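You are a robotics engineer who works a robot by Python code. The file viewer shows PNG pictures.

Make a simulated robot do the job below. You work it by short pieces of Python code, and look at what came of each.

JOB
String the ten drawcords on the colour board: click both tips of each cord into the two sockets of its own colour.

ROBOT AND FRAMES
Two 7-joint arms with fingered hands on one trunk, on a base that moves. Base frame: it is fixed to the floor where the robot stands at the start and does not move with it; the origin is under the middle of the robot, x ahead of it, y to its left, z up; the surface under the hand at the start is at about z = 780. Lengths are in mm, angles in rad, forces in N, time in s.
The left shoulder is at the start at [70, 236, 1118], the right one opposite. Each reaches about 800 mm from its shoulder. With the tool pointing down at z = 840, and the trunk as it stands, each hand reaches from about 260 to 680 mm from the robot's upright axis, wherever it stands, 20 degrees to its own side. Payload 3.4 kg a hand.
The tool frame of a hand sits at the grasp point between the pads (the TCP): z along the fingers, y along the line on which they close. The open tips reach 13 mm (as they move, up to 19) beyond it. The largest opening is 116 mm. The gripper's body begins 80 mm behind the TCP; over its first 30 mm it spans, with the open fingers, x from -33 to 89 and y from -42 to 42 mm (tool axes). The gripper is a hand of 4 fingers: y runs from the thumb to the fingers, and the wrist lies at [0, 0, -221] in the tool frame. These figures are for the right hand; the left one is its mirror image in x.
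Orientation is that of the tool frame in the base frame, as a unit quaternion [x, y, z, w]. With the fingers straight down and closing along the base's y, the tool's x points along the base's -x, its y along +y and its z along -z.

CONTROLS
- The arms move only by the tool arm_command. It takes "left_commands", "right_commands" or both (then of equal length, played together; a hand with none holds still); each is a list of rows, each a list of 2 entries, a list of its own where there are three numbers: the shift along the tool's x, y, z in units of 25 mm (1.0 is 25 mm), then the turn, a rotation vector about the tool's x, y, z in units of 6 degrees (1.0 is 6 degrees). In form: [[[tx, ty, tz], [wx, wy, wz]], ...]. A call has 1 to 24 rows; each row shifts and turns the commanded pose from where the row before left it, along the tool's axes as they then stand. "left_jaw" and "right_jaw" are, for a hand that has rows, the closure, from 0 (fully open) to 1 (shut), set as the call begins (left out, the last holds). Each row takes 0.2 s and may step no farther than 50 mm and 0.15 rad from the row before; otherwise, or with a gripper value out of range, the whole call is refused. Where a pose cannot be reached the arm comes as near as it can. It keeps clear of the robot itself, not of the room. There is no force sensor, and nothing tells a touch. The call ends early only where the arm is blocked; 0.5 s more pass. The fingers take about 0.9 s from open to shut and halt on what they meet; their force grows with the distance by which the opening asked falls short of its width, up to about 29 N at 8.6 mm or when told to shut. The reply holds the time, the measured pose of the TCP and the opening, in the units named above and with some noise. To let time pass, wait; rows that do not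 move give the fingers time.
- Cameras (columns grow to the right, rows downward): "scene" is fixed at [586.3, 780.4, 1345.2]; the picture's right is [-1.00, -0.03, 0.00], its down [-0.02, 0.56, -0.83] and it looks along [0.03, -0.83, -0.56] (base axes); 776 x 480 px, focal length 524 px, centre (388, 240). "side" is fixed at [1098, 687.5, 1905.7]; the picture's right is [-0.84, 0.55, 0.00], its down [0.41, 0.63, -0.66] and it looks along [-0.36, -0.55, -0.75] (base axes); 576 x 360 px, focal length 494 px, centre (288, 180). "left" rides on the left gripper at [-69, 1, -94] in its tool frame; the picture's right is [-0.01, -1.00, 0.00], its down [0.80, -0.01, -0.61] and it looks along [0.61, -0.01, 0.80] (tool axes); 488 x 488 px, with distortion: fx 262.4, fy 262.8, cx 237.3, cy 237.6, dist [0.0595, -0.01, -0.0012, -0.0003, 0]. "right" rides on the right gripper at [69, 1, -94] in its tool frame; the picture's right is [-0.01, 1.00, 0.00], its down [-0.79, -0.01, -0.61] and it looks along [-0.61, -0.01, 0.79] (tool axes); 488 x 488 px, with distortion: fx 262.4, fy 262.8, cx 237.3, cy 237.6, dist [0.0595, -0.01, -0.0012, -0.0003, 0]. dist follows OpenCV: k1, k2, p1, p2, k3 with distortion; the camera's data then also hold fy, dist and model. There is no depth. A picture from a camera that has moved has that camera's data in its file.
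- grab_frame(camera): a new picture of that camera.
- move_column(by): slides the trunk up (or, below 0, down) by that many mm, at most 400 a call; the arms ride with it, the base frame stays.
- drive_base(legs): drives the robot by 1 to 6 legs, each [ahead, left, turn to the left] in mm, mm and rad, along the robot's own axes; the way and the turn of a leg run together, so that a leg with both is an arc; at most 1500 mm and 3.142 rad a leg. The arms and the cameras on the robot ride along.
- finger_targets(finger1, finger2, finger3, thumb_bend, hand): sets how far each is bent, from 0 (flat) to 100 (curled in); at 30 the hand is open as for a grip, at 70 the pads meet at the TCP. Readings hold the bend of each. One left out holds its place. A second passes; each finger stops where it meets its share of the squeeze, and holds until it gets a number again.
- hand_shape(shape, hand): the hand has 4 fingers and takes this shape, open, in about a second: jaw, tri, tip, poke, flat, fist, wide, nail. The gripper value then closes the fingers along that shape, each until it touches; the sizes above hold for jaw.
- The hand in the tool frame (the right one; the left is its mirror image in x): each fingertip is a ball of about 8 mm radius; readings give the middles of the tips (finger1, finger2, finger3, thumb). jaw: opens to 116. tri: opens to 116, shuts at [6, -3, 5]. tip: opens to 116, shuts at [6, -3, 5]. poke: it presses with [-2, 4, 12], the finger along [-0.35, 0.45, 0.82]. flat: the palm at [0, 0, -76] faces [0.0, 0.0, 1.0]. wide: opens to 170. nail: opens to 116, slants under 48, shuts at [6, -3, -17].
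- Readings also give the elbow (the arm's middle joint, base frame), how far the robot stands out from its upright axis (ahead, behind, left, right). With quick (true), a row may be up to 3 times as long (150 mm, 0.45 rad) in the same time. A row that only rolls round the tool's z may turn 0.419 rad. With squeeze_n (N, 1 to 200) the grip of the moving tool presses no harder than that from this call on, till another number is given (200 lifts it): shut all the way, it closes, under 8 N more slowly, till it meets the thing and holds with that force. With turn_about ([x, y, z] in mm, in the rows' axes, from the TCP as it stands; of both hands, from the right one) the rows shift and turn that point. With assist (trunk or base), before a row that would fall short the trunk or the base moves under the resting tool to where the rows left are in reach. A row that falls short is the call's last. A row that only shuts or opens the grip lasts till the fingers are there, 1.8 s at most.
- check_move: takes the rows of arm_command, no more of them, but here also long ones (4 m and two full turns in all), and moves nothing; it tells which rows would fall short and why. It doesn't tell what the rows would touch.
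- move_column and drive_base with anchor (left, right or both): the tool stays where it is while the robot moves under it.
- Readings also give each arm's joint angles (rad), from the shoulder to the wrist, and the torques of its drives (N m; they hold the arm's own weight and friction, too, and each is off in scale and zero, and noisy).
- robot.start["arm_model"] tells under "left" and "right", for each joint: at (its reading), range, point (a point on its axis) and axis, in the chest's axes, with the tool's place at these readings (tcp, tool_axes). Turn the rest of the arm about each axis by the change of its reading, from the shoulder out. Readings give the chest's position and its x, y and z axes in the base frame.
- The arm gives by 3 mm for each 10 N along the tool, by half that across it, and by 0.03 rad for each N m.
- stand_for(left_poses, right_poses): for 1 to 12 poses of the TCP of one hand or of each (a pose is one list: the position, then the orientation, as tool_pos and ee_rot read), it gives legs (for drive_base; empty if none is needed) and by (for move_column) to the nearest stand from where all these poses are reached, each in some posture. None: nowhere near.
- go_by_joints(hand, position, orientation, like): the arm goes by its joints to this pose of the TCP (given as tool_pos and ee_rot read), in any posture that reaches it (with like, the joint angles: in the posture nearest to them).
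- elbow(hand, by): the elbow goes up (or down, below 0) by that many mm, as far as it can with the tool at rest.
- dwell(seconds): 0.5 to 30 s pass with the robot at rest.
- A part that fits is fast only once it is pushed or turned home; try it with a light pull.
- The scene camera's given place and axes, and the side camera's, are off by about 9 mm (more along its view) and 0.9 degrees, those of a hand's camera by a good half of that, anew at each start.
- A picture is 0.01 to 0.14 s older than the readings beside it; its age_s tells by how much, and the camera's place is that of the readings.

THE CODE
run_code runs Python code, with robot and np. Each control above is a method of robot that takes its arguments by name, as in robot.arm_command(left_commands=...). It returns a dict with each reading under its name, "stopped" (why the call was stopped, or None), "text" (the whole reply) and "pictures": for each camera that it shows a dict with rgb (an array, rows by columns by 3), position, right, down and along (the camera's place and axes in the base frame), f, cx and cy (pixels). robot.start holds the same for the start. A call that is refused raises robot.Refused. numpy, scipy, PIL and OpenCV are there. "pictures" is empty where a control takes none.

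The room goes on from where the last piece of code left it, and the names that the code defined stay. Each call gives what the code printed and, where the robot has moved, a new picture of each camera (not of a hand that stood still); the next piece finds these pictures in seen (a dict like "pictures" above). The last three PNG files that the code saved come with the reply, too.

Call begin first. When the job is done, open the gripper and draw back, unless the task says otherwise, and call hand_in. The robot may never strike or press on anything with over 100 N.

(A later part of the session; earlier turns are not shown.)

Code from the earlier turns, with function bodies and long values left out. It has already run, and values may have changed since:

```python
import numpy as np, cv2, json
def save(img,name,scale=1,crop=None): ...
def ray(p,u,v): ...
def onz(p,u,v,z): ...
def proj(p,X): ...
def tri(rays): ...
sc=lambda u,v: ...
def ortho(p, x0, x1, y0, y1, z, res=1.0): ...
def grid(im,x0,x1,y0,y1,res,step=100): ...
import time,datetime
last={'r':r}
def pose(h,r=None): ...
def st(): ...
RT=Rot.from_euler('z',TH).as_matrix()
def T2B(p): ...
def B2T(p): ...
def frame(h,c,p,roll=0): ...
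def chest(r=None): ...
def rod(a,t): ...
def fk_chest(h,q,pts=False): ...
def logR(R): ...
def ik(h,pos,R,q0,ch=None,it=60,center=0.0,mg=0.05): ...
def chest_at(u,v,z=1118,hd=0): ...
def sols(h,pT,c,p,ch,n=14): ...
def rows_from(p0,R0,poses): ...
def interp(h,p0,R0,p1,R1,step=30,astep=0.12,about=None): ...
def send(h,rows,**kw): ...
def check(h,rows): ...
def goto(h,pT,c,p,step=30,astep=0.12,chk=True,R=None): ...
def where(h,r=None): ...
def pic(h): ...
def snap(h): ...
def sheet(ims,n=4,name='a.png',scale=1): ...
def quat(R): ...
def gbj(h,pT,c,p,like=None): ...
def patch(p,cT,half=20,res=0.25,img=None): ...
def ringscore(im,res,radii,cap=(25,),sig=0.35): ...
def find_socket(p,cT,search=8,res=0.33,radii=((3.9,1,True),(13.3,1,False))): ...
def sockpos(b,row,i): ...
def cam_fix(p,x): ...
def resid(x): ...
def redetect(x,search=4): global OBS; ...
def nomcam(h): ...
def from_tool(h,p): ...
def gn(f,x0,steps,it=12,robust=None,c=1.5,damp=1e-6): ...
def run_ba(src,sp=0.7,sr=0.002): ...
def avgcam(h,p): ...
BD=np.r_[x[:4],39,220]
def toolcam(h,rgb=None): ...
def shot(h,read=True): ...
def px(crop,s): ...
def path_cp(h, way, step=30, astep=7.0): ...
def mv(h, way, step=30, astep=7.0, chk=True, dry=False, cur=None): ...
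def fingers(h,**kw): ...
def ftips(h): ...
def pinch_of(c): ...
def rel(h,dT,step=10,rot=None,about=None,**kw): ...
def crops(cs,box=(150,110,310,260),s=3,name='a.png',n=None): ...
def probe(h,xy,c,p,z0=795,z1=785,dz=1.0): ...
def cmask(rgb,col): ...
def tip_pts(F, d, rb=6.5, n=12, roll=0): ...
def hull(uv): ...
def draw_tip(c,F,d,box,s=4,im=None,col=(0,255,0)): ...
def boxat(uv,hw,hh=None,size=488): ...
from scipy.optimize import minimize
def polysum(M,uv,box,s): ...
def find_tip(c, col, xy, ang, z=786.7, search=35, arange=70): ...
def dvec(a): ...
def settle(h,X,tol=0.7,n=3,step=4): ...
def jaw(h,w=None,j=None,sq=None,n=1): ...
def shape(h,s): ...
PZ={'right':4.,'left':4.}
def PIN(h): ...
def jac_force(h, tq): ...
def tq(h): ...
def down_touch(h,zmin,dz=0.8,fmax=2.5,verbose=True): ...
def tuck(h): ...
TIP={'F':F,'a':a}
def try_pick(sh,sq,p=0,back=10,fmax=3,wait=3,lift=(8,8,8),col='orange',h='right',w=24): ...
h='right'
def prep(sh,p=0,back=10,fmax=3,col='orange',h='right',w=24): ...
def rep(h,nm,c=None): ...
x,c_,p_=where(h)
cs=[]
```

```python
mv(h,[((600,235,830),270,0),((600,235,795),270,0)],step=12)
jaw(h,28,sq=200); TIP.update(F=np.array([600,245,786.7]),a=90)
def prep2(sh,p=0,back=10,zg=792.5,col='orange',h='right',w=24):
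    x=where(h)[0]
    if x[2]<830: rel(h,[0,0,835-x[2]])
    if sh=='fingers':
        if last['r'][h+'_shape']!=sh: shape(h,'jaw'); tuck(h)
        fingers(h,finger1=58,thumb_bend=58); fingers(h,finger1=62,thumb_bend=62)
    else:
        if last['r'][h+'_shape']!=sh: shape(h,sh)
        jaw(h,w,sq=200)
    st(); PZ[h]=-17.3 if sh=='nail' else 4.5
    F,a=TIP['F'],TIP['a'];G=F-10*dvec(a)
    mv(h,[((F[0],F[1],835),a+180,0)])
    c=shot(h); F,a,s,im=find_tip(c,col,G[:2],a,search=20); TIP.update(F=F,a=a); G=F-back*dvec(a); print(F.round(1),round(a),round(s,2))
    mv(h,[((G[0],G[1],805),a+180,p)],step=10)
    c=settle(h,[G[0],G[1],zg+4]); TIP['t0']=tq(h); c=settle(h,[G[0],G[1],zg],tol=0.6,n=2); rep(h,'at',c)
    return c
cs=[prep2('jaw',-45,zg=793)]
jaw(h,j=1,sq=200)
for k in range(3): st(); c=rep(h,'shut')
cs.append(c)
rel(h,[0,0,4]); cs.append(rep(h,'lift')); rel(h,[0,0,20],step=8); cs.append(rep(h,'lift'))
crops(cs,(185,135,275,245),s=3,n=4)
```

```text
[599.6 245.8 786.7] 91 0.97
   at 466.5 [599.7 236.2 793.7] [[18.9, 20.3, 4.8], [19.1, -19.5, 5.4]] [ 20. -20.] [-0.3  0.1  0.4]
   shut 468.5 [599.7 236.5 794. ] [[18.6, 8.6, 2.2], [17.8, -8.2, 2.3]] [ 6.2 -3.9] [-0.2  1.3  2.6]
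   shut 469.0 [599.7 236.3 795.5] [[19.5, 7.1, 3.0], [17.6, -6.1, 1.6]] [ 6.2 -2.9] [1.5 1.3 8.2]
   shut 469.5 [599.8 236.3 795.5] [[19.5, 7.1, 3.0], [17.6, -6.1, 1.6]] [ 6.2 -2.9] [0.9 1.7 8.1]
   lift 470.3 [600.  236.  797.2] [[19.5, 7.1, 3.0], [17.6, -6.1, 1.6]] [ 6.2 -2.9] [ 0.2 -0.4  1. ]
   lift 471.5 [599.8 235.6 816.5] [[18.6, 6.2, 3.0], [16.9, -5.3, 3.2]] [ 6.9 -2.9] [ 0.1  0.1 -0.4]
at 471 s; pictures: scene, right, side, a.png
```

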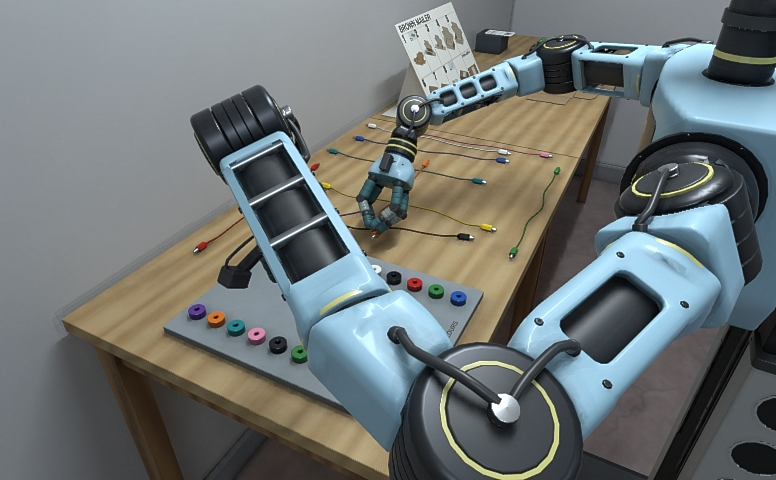

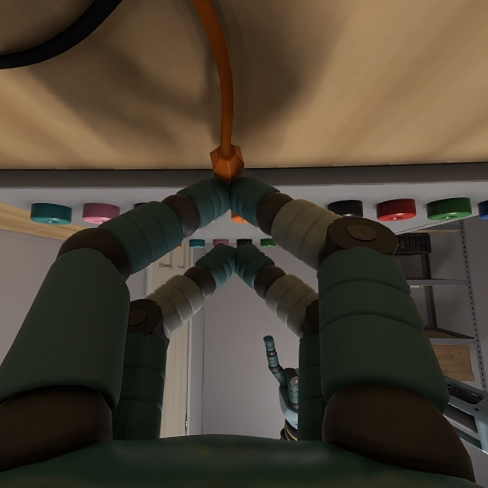

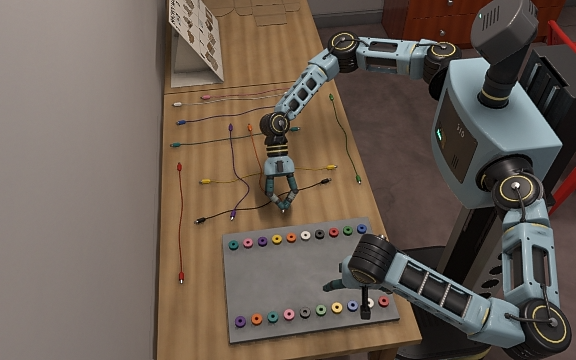

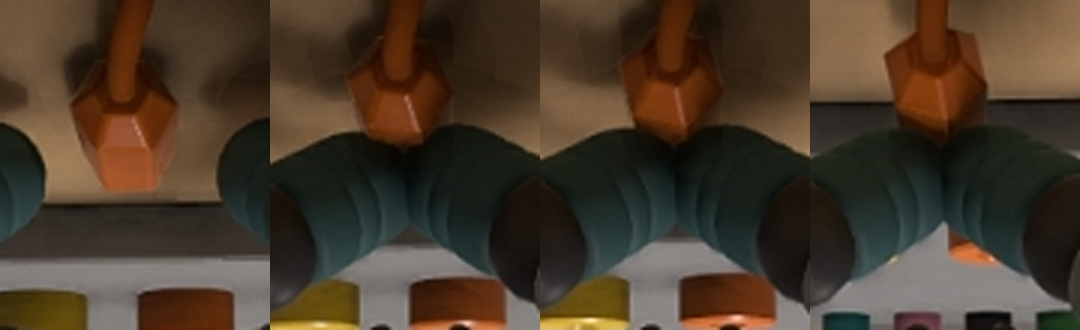

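```python
rel(h,[0,0,25],step=8); cs=[rep(h,'up')]
fingers(h,finger3=50); cs.append(rep(h,'f3'))
fingers(h,finger2=100);fingers(h,finger2=100); cs.append(rep(h,'f2'))
fingers(h,finger3=100);fingers(h,finger3=100); cs.append(rep(h,'f3'))
print(ftips(h))
crops(cs,(185,120,275,230),s=3,n=4)
```

```text
up 472.7 [599.3 235.2 841.5] [[18.6, 6.2, 3.0], [16.9, -5.3, 3.2]] [ 6.9 -2.9] [-0.  -0.3 -0.5]
   f3 473.8 [599.5 235.5 841.5] [[18.6, 6.2, 3.0], [16.9, -5.3, 3.2]] [-11.4 -31.3] [-0.6 -0.1  0.4]
   f2 475.6 [599.5 235.4 841.5] [[18.6, 6.2, 3.0], [16.9, -5.3, 3.2]] [-21.2 -36. ] [-0.4 -0.3  0.4]
   f3 477.7 [599.5 235.4 841.5] [[18.6, 6.2, 3.0], [16.9, -5.3, 3.2]] [-19.   12.6] [-0.5 -0.4  0.7]
([71.0, 100.0, 86.0, 75.0], [[18.6, 6.2, 3.0], [-18.2, -19.0, -44.6], [-18.3, 12.6, -18.7], [16.9, -5.3, 3.2]], 0.0)
at 478 s; pictures: scene, right, side, a.png
```

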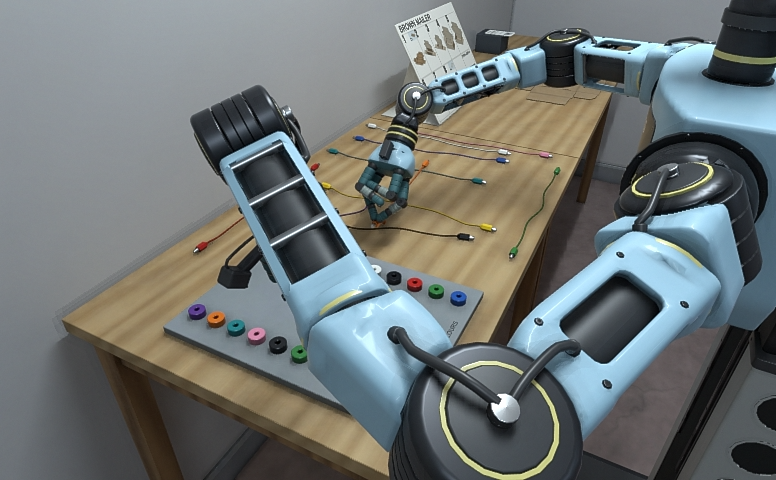

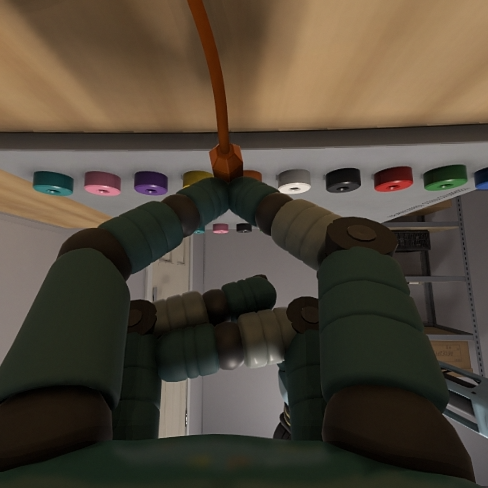

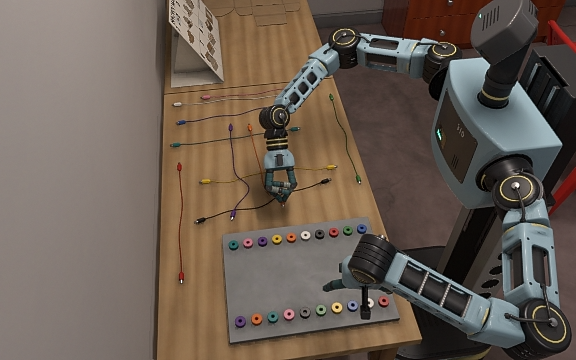

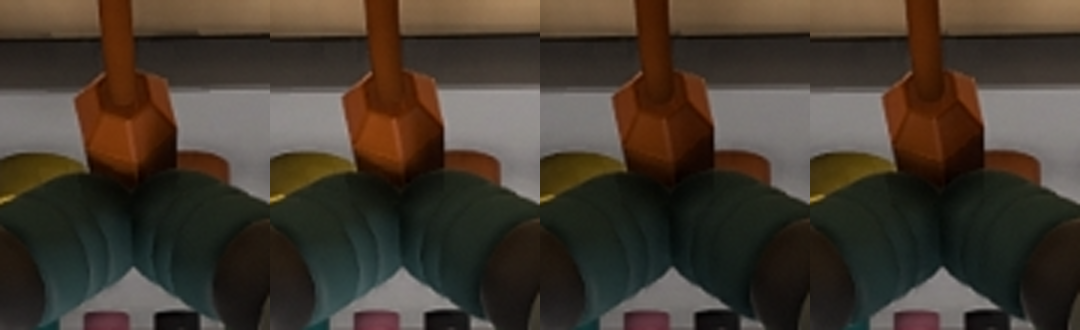

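```python
print(mv(h,[((590,250,900),330,0),((587,320,880),90,45,1)],astep=6),where(h),last['r']['right_joint angles'])
c=shot(h)
for o in sols('left',(520,400,860),135,-35,chest()): print(o)
print(last['r']['left_joint angles'])
crops([c],(165,100,295,230),s=4)
```

```text
True (array([586.5, 318.4, 880.5]), np.float64(90.1), np.float64(45.2)) [1.419, 0.59, -1.63, 1.492, -1.073, 0.843, -2.503]
(np.float64(0.2991758587312856), array([ 1.22 ,  1.036, -1.403,  2.214, -2.044,  1.005,  2.015]), array([ 291.932,  746.984, 1062.449]))
(np.float64(0.1952071831569211), array([-0.957,  2.341,  0.695,  2.214, -1.944,  0.491,  2.348]), array([ 315.953,  709.959, 1213.445]))
[1.082, 1.316, -0.824, 1.916, -1.26, 1.721, 0.442]
at 487 s; pictures: scene, right, side, a.png
```

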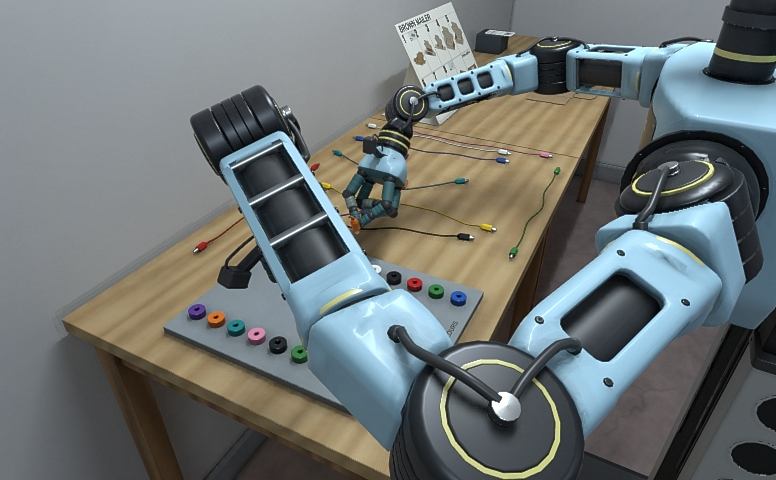

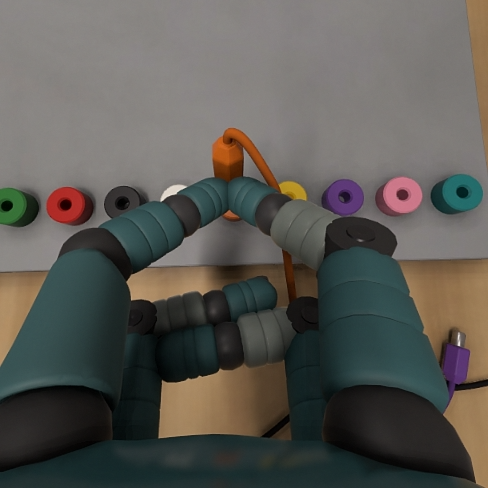

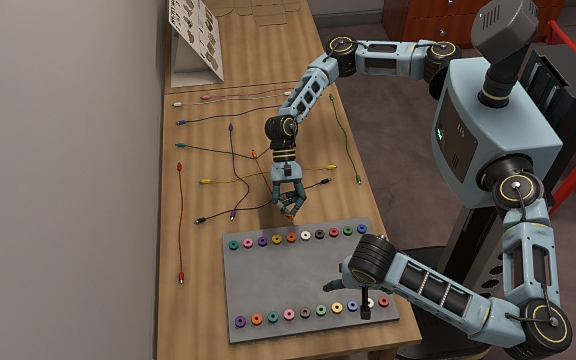

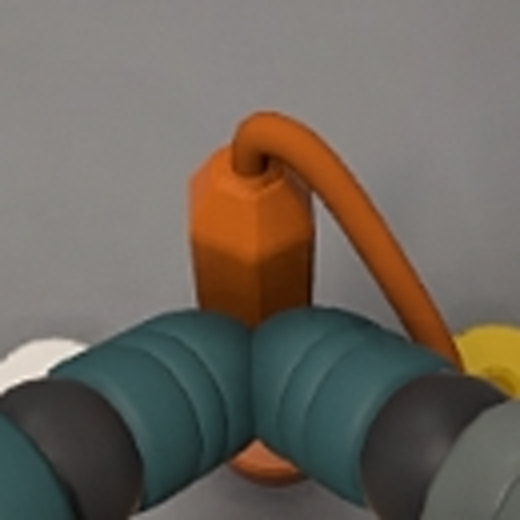

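```python
print(mv('left',[((520,480,900),110,-30),((535,395,865),135,-35)]),where('left'))
cl=shot('left'); uv=proj(cl,T2B([587,328,875]))[0]; print(uv)
crops([cl],boxat(uv,50),s=8)
```

```text
True (array([536.4, 396.6, 865.9]), np.float64(135.0), np.float64(-34.9))
[215.646 263.181]
at 490 s; pictures: scene, left, side, a.png
```

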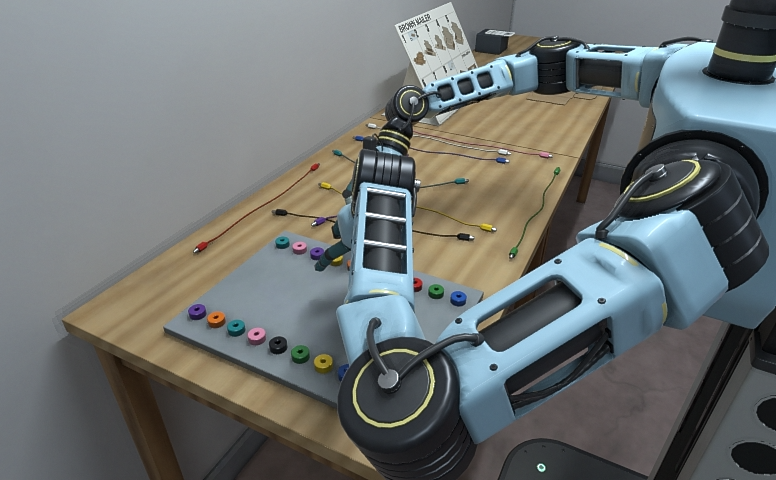

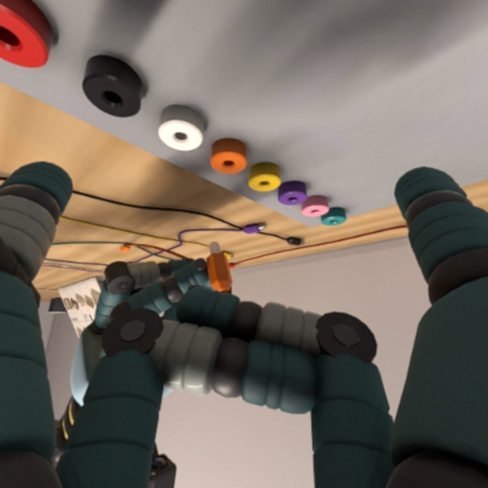

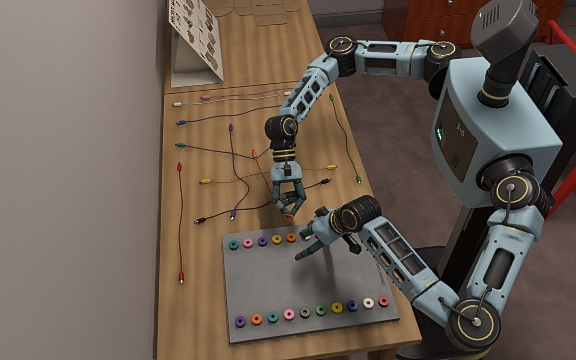

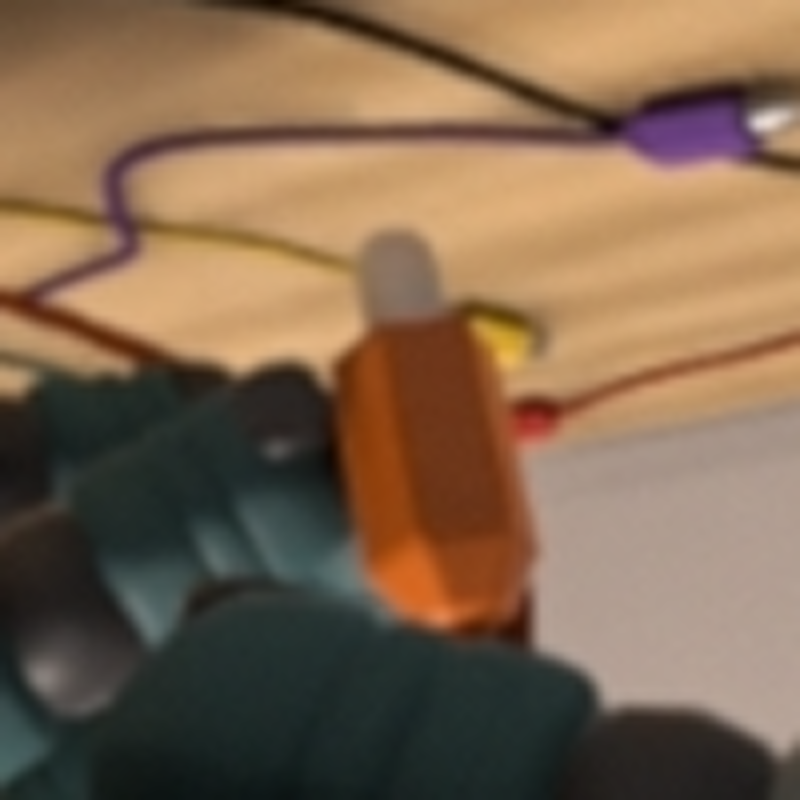

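```python
def fmask(rgb,col):
    hsv=cv2.cvtColor(cv2.GaussianBlur(rgb,(0,0),0.6),cv2.COLOR_RGB2HSV).astype(float);H=hsv[...,0];Sa=hsv[...,1]/255;Vv=hsv[...,2]/255
    f=((H>55)&(H<105)&(Sa>0.12))|(Vv<0.25)
    return f
def hex_pts(F,d,roll):
    a=np.cross(d,[1.,0.02,0.01]) if abs(d[0])<0.8 else np.cross(d,[0.01,0.02,1.]);a/=np.linalg.norm(a);b=np.cross(d,a)
    t=np.arange(6)*np.pi/3+roll;ring=np.outer(np.cos(t),a)+np.outer(np.sin(t),b)
    return np.vstack([F+ring*6.3,F-0.7*d+ring*6.9,F-19*d+ring*6.9,F-25*d+ring*3.2])
def fit_tip(views,col,F0,d0,hw=45,s=3,masks=None,rolls=(0,0.35,0.7)):
    F0=np.array(F0,float);d0=np.array(d0,float)/np.linalg.norm(d0);e1=np.cross(d0,[1.,0.02,0.01]) if abs(d0[0])<0.8 else np.cross(d0,[0,0,1.]);e1/=np.linalg.norm(e1);e2=np.cross(d0,e1)
    D=[]
    for k,c in enumerate(views):
        box=boxat(proj(c,T2B(F0-10*d0))[0],hw)
        if masks is None:
            m=cmask(c['rgb'],col); M=m-0.5; M[(m==0)&fmask(c['rgb'],col)]=-0.03
        else: M=masks[k]
        dist=np.linalg.norm(T2B(F0)-c['position'])
        D.append((c,box,cv2.resize(M[box[1]:box[3],box[0]:box[2]],None,fx=s,fy=s,interpolation=cv2.INTER_LINEAR),(dist/262/s)**2))
    def par(x):
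        d=d0+e1*x[3]/12+e2*x[4]/12;d/=np.linalg.norm(d);return F0-10*d0+x[:3]+10*d,d
    def f(x):
        F,d=par(x);X=hex_pts(F,d,x[5]/4)@RT.T
        return -sum(w*polysum(M,proj(c,X),box,s)[0] for c,box,M,w in D)
    best=None
    for r0 in rolls:
        x=np.r_[np.zeros(5) if best is None else best.x[:5],r0*4]
        for sz in (3,1):
            o=minimize(f,x,method='Nelder-Mead',options=dict(initial_simplex=x+np.vstack([np.zeros(6),np.eye(6)*sz]),xatol=0.05,fatol=0.02,maxfev=500));x=o.x
        if best is None or o.fun<best.fun: best=o
    F,d=par(best.x);ims=[]
    for c,box,M,w in D:
        im=cv2.resize(np.ascontiguousarray(c['rgb'][box[1]:box[3],box[0]:box[2]]),None,fx=4,fy=4,interpolation=cv2.INTER_CUBIC)
        for X in (hex_pts(F,d,best.x[5]/4),tip_pts(F,d)[1]):
            hh=(hull(proj(c,X@RT.T))-box[:2]+0.5)*4-0.5; cv2.polylines(im,[np.round(hh*16).astype(np.int32)],True,(0,255,0),1,cv2.LINE_AA,4)
        ims.append(im)
    return F,d,-best.fun,ims
t=time.time()
cr=shot('right')
F,d,s,ims=fit_tip([cr,cl],'orange',[587,328,868],[0,-0.2,-1]); print(F,d,s,time.time()-t,pinch_of(cr))
sheet(ims,2)
```

```text
[585.37  329.141 871.244] [-0.118 -0.249 -0.961] 268.4759644959255 2.871746778488159 [586.61  317.92  880.588]
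at 490 s; pictures: scene, side, a.png
```

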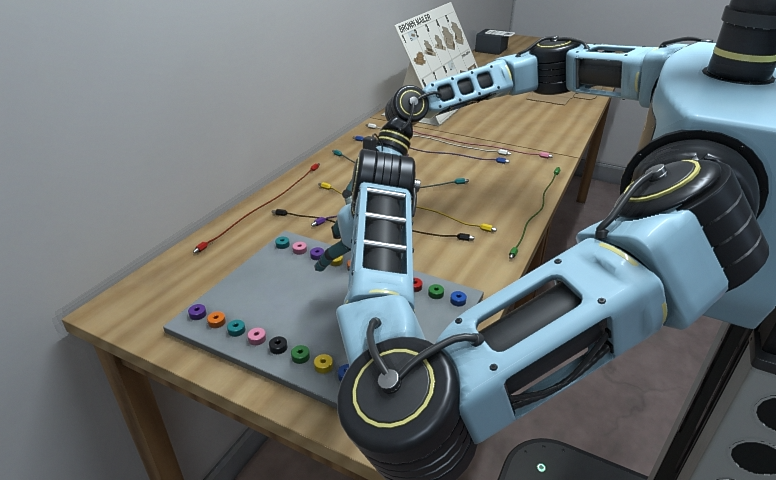

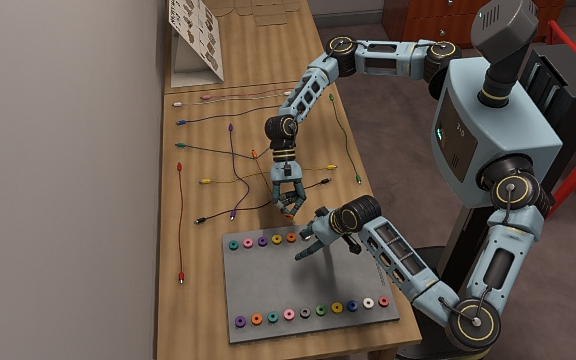

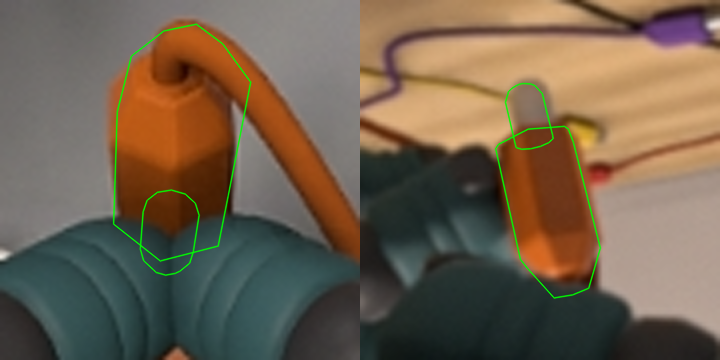

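```python
def wmask(c,col,X):
    m=cmask(c['rgb'],col); ppm=262/np.linalg.norm(T2B(X)-c['position']); k=int(round(6.0*ppm))|1
    mo=cv2.morphologyEx(m,cv2.MORPH_OPEN,cv2.getStructuringElement(cv2.MORPH_ELLIPSE,(k,k))); mo=cv2.dilate(mo,np.ones((3,3)))*m
    M=mo-0.5; M[(mo==0)&(m>0)]=-0.1; M[(m==0)&fmask(c['rgb'],col)]=-0.03
    return M.astype(np.float32)
SA=sockpos(BD,0,5); print(SA)
mv(h,[((SA[0],SA[1]-13,840),90,56)],step=10,astep=4)
cr=shot('right');cl=shot('left'); X=pinch_of(cr)+[0,13,-10]
F,d,s,ims=fit_tip([cr,cl],'orange',X,[0,0,-1],masks=[wmask(c,'orange',X) for c in (cr,cl)]); print(F,d,s,pinch_of(cr))
sheet(ims,2)
```

```text
[587.448 338.744 804.556]
[585.991 335.719 832.55 ] [-0.105 -0.235 -0.966] 257.14312054216964 [587.493 326.414 839.934]
at 493 s; pictures: scene, right, side, a.png
```

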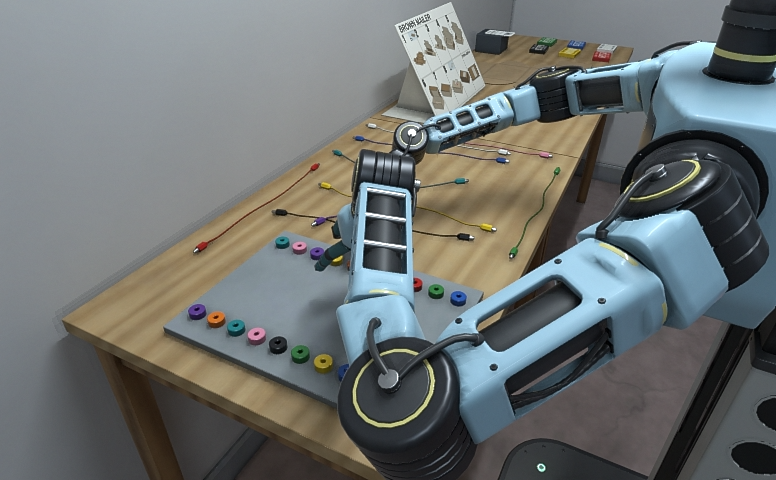

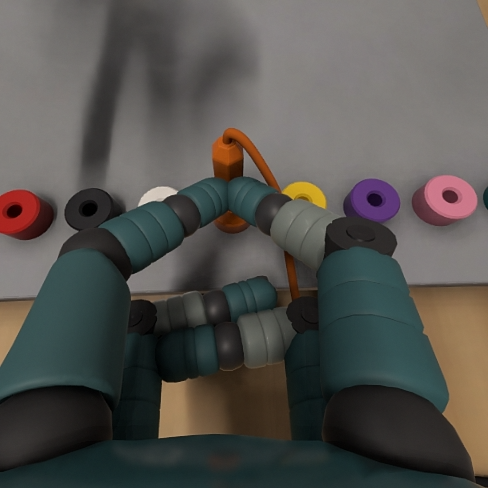

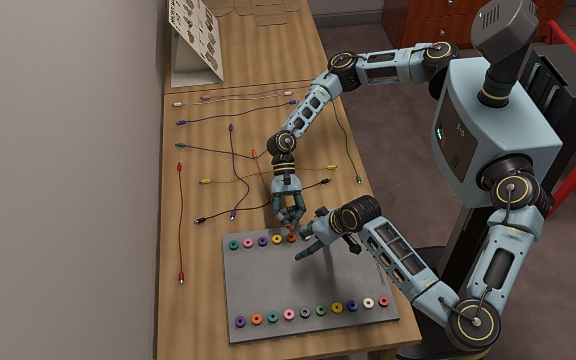

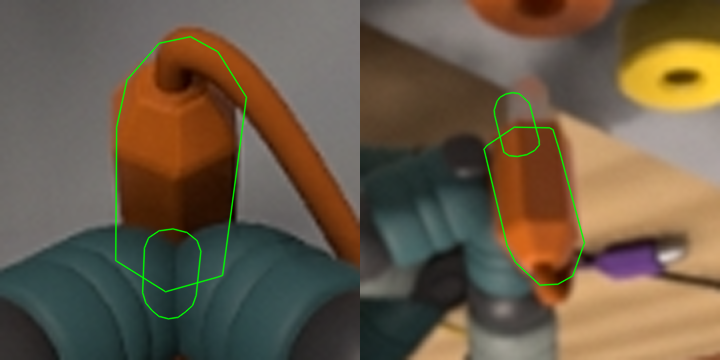

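```python
bR=boxat(proj(cr,T2B(X+[0,0,10]))[0],45);bL=boxat(proj(cl,T2B(X+[0,0,10]))[0],45)
fR=px(bR,4);fL=px(bL,4)
Tl,e=tri([ray(cr,*fR(176,84)),ray(cl,*fL(183,270))]); print(B2T(Tl),e)
o,d1=ray(cr,*fR(176,84));_,d2=ray(cr,*fR(179,230));n=np.cross(d1,d2)
ol,dl=ray(cl,*fL(168,77)); Pn=ol+dl*((o-ol)@n)/(dl@n); print(B2T(Pn),np.linalg.norm(Pn-Tl))
Pn=B2T(Pn); dd=(Pn-B2T(Tl)); print(dd/np.linalg.norm(dd))
print(find_socket(cl,SA,4)[:2], find_socket(cr,sockpos(BD,0,7),4)[:2],sockpos(BD,0,7))
save(np.hstack([cv2.resize(cmask(c['rgb'],'orange')[b[1]:b[3],b[0]:b[2]]*255,None,fx=3,fy=3).astype(np.uint8) for c,b in ((cr,bR),(cl,bL))]),'a.png')
```

```text
[587.647 339.861 855.433] [0.05904519903347003, 0.059045199033294304]
[586.31  336.774 819.804] 35.78750831753257
[-0.037 -0.086 -0.996]
(array([587.419, 338.3  , 804.556]), 9.912847518920898) (array([665.666, 339.398, 804.556]), 12.355138778686523) [665.435 340.178 804.556]
at 493 s; pictures: a.png
```

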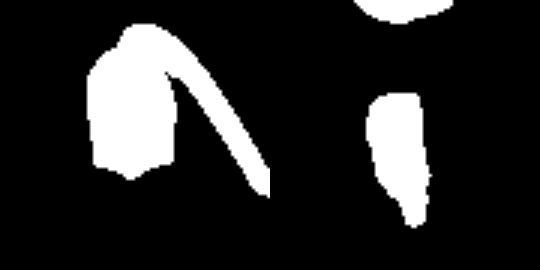

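```python
x0=pinch_of(cr); off=Pn-x0
rel(h,[1.1,1.4,-10],step=5); st(); rel(h,[0,0,-1.5]); TIP['t0']=tq(h); cs=[]
for k in range(9):
    rel(h,[0,0,-1.7]); c=shot(h); f=jac_force(h,tq(h)-TIP['t0']); print((pinch_of(c)+off).round(1),f.round(1),c['tips'][[0,3]].tolist()); cs.append(pic('left'))
    if f[2]>8: break
uv=proj(cl,T2B(SA+[0,0,15]))[0]
crops(cs[-8:],boxat(uv,36,40),s=4,n=4)
```

```text
[587.8 338.9 805.9] [-0.4 -1.2  1.1] [[18.6, 6.2, 3.0], [16.9, -5.3, 3.2]]
[588.7 338.3 803.9] [-0.3 -1.1  0.8] [[18.6, 6.2, 3.0], [16.9, -5.3, 3.2]]
[587.4 339.5 802.9] [-0.5 -1.3  1.3] [[18.6, 6.2, 3.0], [16.9, -5.3, 3.2]]
[588.3 339.3 802.3] [-1.2 -0.6  2.6] [[18.6, 6.2, 3.0], [16.9, -5.3, 3.2]]
[588.5 338.6 799. ] [-2.8 -1.8  3.1] [[18.6, 6.2, 3.0], [19.4, -6.0, 3.4]]
[588.1 338.2 798.7] [-1.4 -0.9  4.7] [[18.6, 6.2, 3.0], [19.4, -6.0, 3.4]]
[587.1 338.  798.2] [-1.1 -2.2  7.3] [[18.6, 6.2, 3.0], [19.4, -6.0, 3.4]]
[588.6 338.  797. ] [-2.2 -3.2  9.3] [[18.6, 6.2, 3.0], [19.4, -6.0, 3.4]]
at 504 s; pictures: scene, right, side, a.png
```

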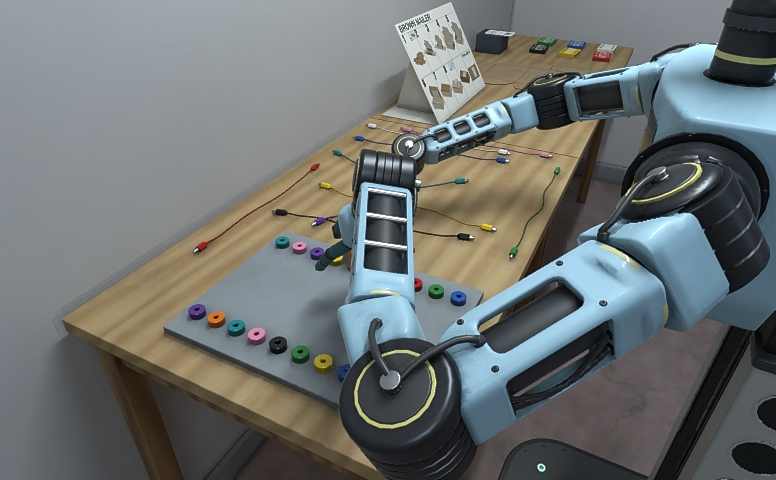

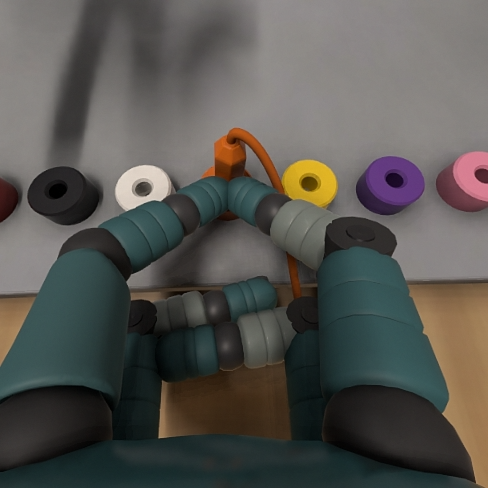

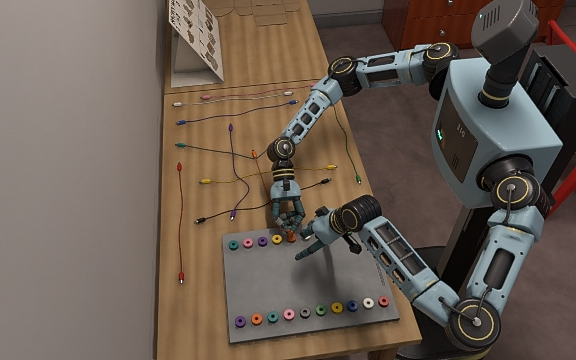

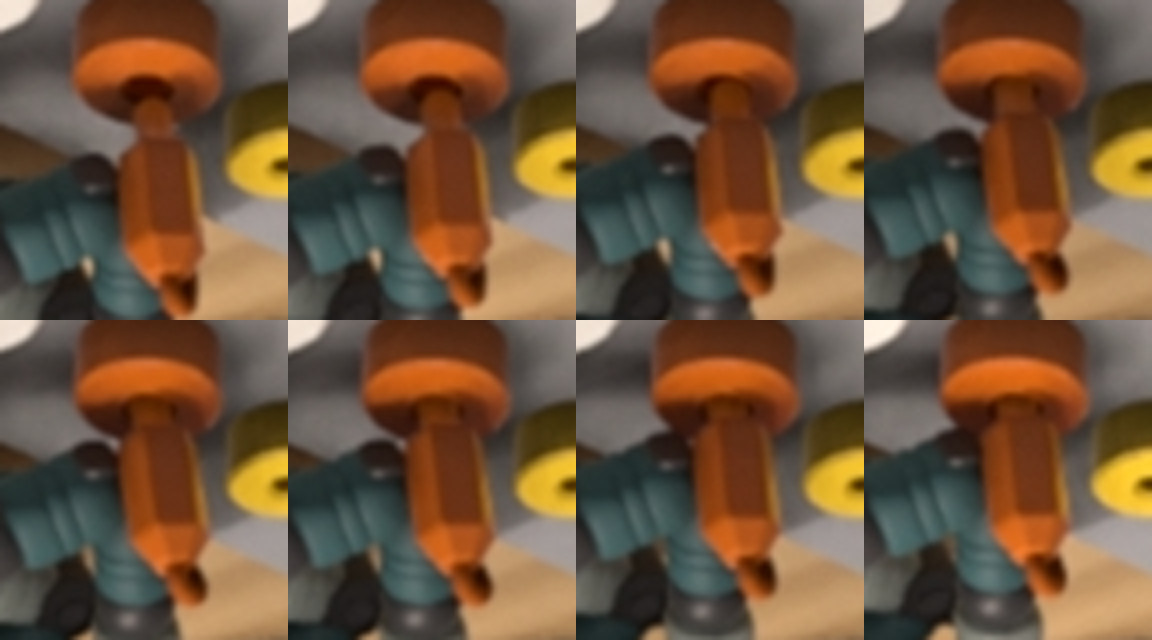

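```python
cs=[]
for k in range(8):
    rel(h,[0,0,-1.0]); c=shot(h); f=jac_force(h,tq(h)-TIP['t0']); print((pinch_of(c)+off).round(1),f.round(1),c['tips'][[0,3]].tolist()); cs.append(pic('left'))
    if f[2]>20: break
crops(cs[-8:],boxat(uv,36,40),s=4,n=4)
```

```text
[587.5 337.3 795.7] [-3.  -3.8  5.8] [[19.9, 4.0, 2.2], [19.4, -6.0, 3.4]]
[587.8 337.8 794.1] [-2.5 -3.1  6.7] [[19.9, 4.0, 2.2], [19.4, -6.0, 3.4]]
[587.7 337.8 794. ] [-2.4 -4.8  8.6] [[19.9, 4.0, 2.2], [19.4, -6.0, 3.4]]
[587.2 337.4 794. ] [-2.2 -4.7 10.5] [[19.9, 4.0, 2.2], [19.4, -6.0, 3.4]]
[587.2 337.4 794. ] [-2.4 -4.7 12.6] [[19.9, 4.0, 2.2], [19.4, -6.0, 3.4]]
[587.3 337.4 793.9] [-2.9 -2.8 12.4] [[19.9, 4.0, 2.2], [19.4, -6.0, 3.4]]
[588.  337.2 793.7] [-2.3 -4.  14.3] [[19.9, 4.0, 2.2], [19.4, -6.0, 3.4]]
[588.  337.1 793.6] [-2.3 -4.3 16.4] [[19.9, 4.0, 2.2], [19.4, -6.0, 3.4]]
at 512 s; pictures: scene, right, side, a.png
```

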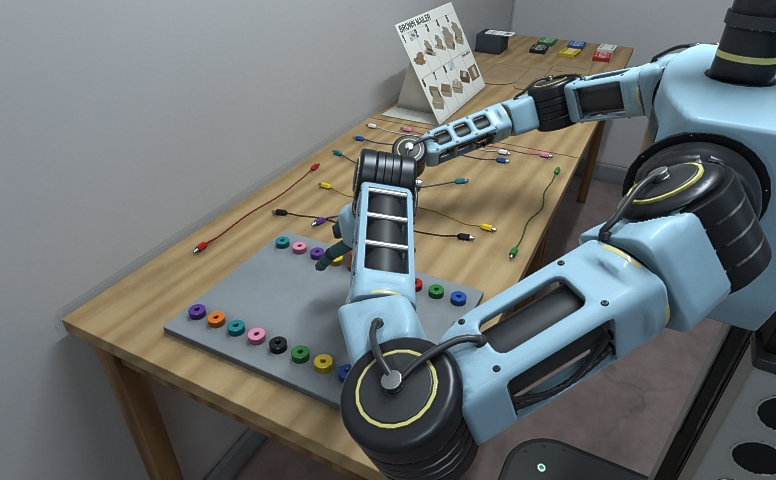

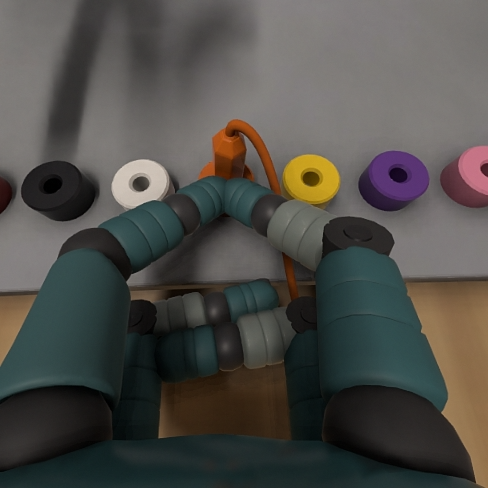

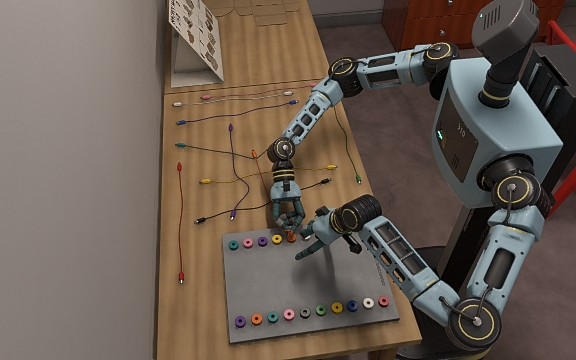

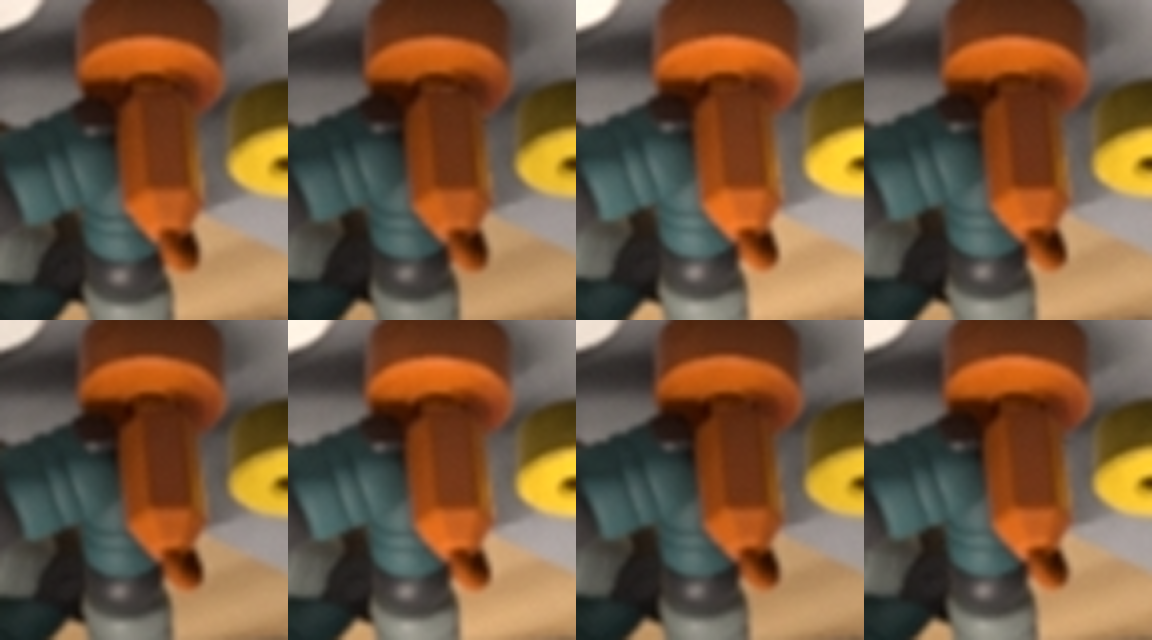

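```python
rel(h,[0,0,7],step=3); rep(h,'unload')
fingers(h,finger1=62,thumb_bend=62); cs=[rep(h,'open')]; cl1=shot('left')
rel(h,[0,-25,25]); cl2=shot('left'); cr=shot(h)
crops([cl1,cl2],boxat(uv,36,40),s=6,n=2); crops([cr],(170,90,290,210),s=4,name='b.png')
```

```text
unload 512.4 [589.9 327.1 814.2] [[19.9, 4.0, 2.2], [19.4, -6.0, 3.4]] [-19.   12.4] [-2.6 -3.8  5.1]
   open 513.7 [588.2 328.7 813. ] [[19.0, 19.0, 3.5], [17.9, -20.1, 5.1]] [-19.   12.4] [-0.5 -3.1  2.1]
at 517 s; pictures: scene, right, side, a.png, b.png
```

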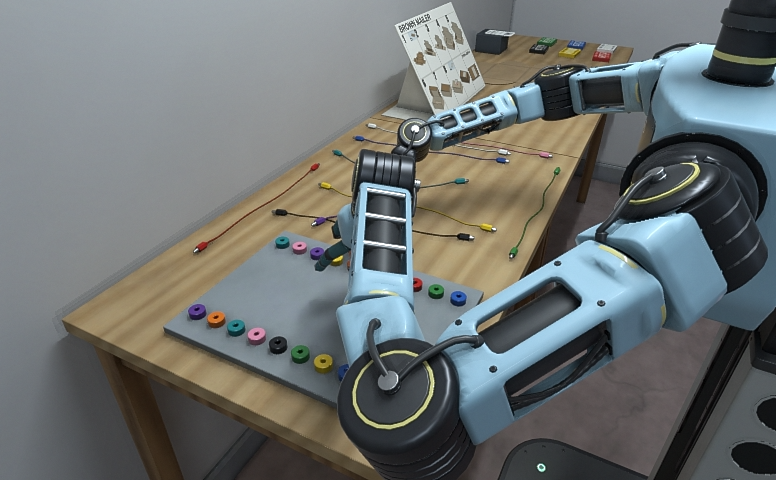

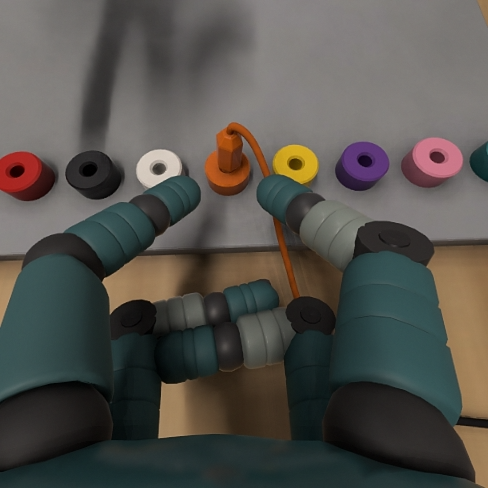

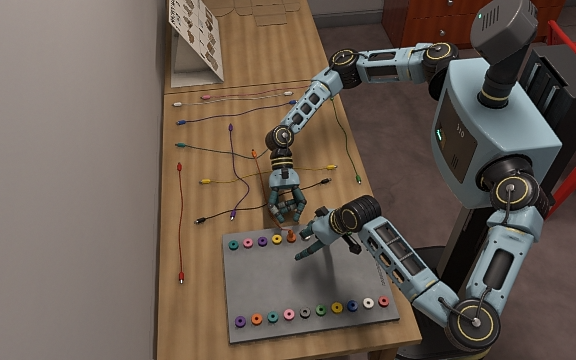

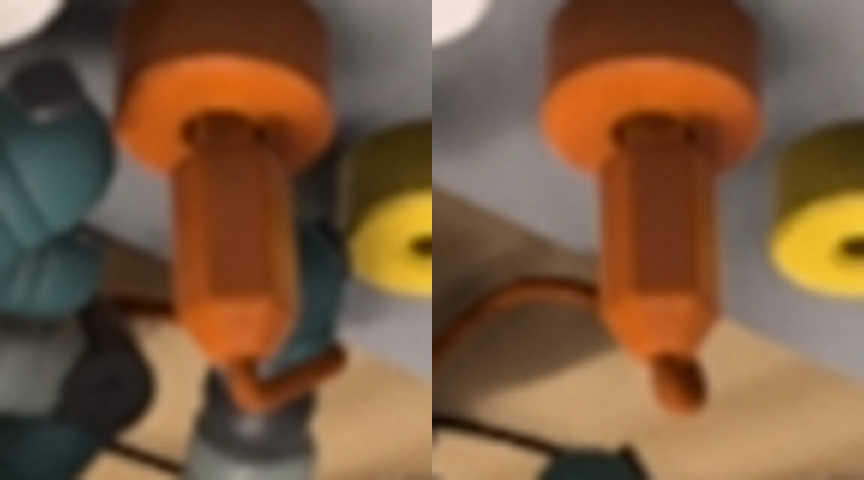

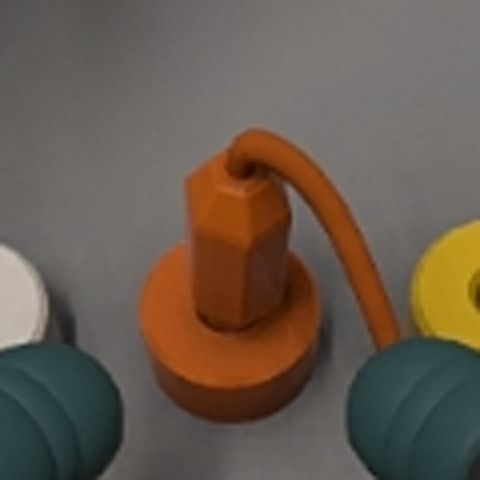

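```python
mv(h,[((SA[0],SA[1]-8,860),90,15),((SA[0],SA[1],845),90,5)],step=12)
c=settle(h,[SA[0],SA[1],838]); cs=[c]; cL=[pic('left')]
fingers(h,finger1=66,thumb_bend=66); fingers(h,finger1=72,thumb_bend=72); st(); TIP['t0']=tq(h); cs.append(rep(h,'closed')); cL.append(pic('left'))
for k in range(14):
    rel(h,[0,0,-1.5]); st(); c=rep(h,'push'); f=jac_force(h,tq(h)-TIP['t0']); cL.append(pic('left'))
    if f[2]>22: break
cs.append(c)
crops(cL[:2]+cL[2::2],boxat(uv+[0,8],36,48),s=3,n=5); crops(cs,(170,120,290,240),s=3,name='b.png')
```

```text
closed 525.3 [586.7 338.8 838.1] [[19.5, 9.4, 3.9], [19.7, -7.3, 3.3]] [-19.   12.4] [0. 0. 0.]
   push 526.2 [587.2 338.5 837.7] [[19.5, 9.4, 3.9], [19.7, -7.3, 3.3]] [-19.   12.4] [-0.3  0.6  1.8]
   push 527.3 [585.8 338.  837.1] [[19.5, 9.4, 3.9], [19.7, -7.3, 3.3]] [-19.   12.4] [0.  0.2 4.4]
   push 528.3 [587.3 338.7 835.3] [[19.5, 9.4, 3.9], [19.7, -7.3, 3.3]] [-19.   12.4] [0.1 0.1 5.1]
   push 529.2 [586.4 337.5 834.4] [[19.1, 8.1, 3.8], [18.4, -8.2, 3.9]] [-19.   12.4] [0.  0.4 4.3]
   push 530.3 [586.8 339.7 834. ] [[18.9, 8.6, 3.9], [18.0, -7.1, 4.1]] [-19.   12.4] [0.3 0.1 5.4]
   push 531.5 [586.3 339.1 834.3] [[19.6, 9.4, 4.7], [19.5, -7.6, 5.0]] [-19.   12.4] [-0.6 -1.  11.4]
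   push 532.5 [586.5 338.3 831.7] [[19.6, 9.4, 4.7], [19.3, -7.8, 4.2]] [-19.   12.4] [ 0.5 -1.4 11.9]
   push 533.6 [586.5 338.7 832.6] [[19.6, 9.4, 4.7], [18.2, -7.6, 3.8]] [-19.   12.4] [-1.2 -1.3 14.5]
   push 534.8 [587.3 338.4 833. ] [[19.0, 8.5, 4.4], [19.0, -6.7, 4.8]] [-19.   12.4] [-1.5 -2.  18.1]
   push 535.7 [587.3 338.5 832.8] [[19.1, 8.5, 3.7], [19.0, -6.7, 4.8]] [-19.   12.4] [-1.2 -2.3 21.2]
   push 537.0 [586.8 339.1 832.6] [[18.1, 9.9, 4.5], [19.1, -6.6, 3.3]] [-19.   12.4] [-2.1 -2.8 22.6]
at 537 s; pictures: scene, right, side, a.png, b.png
```

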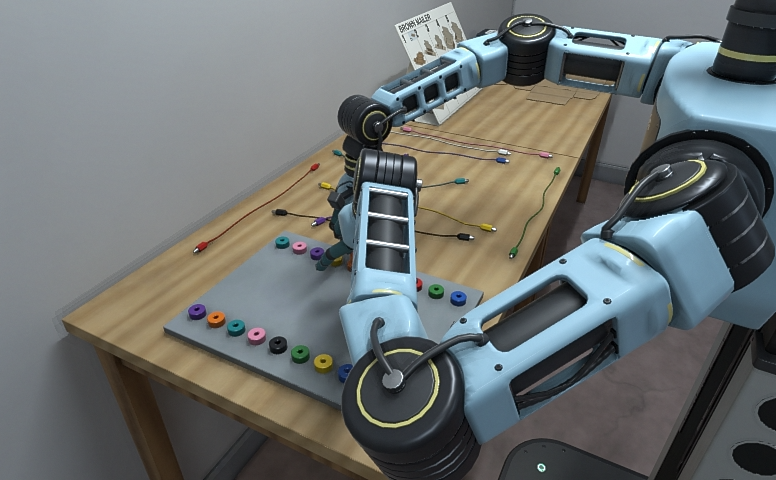

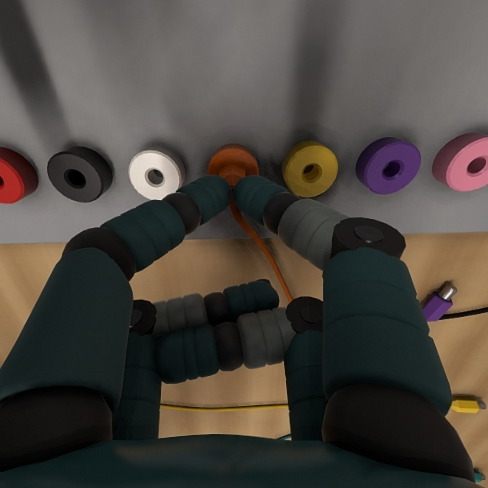

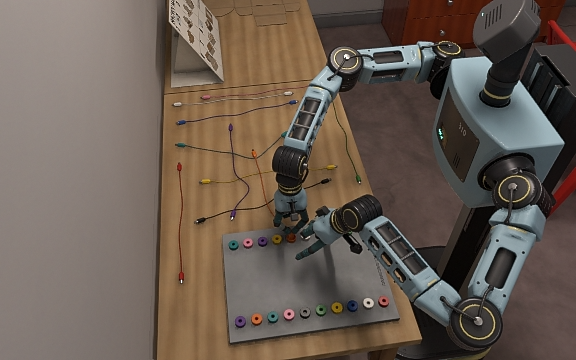

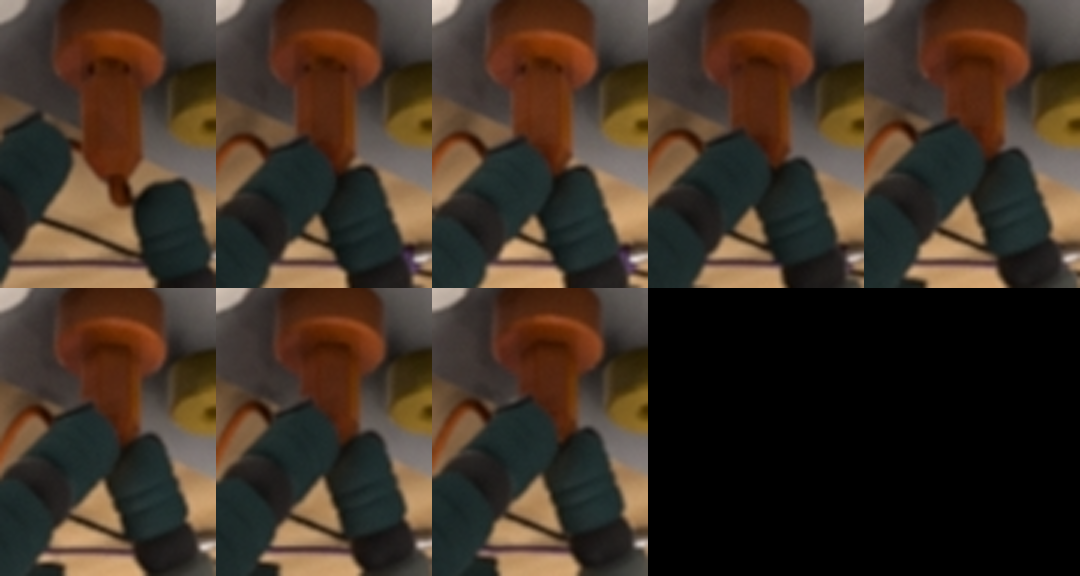

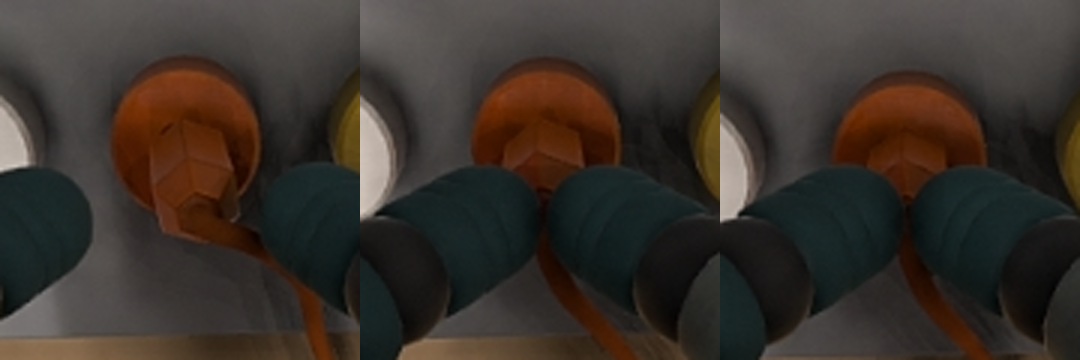

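```python
rel(h,[0,0,11],step=4); rep(h,'unload')
fingers(h,finger1=62,thumb_bend=62); st(); cl1=shot('left')
mv(h,[((SA[0],SA[1]-20,850),90,30)],step=12); robot.dwell(seconds=2); cl2=shot('left'); cr=shot(h)
crops([cl1,cl2],boxat(uv,36,40),s=5,n=2); crops([cr],boxat(proj(cr,T2B(SA+[0,0,12]))[0],45),s=5,name='b.png')
```

```text
unload 538.2 [586.1 338.7 833.6] [[18.4, 10.8, 5.0], [19.0, -6.7, 5.0]] [-19.   12.4] [-2.  -0.8  4.9]
at 545 s; pictures: scene, right, side, a.png, b.png
```

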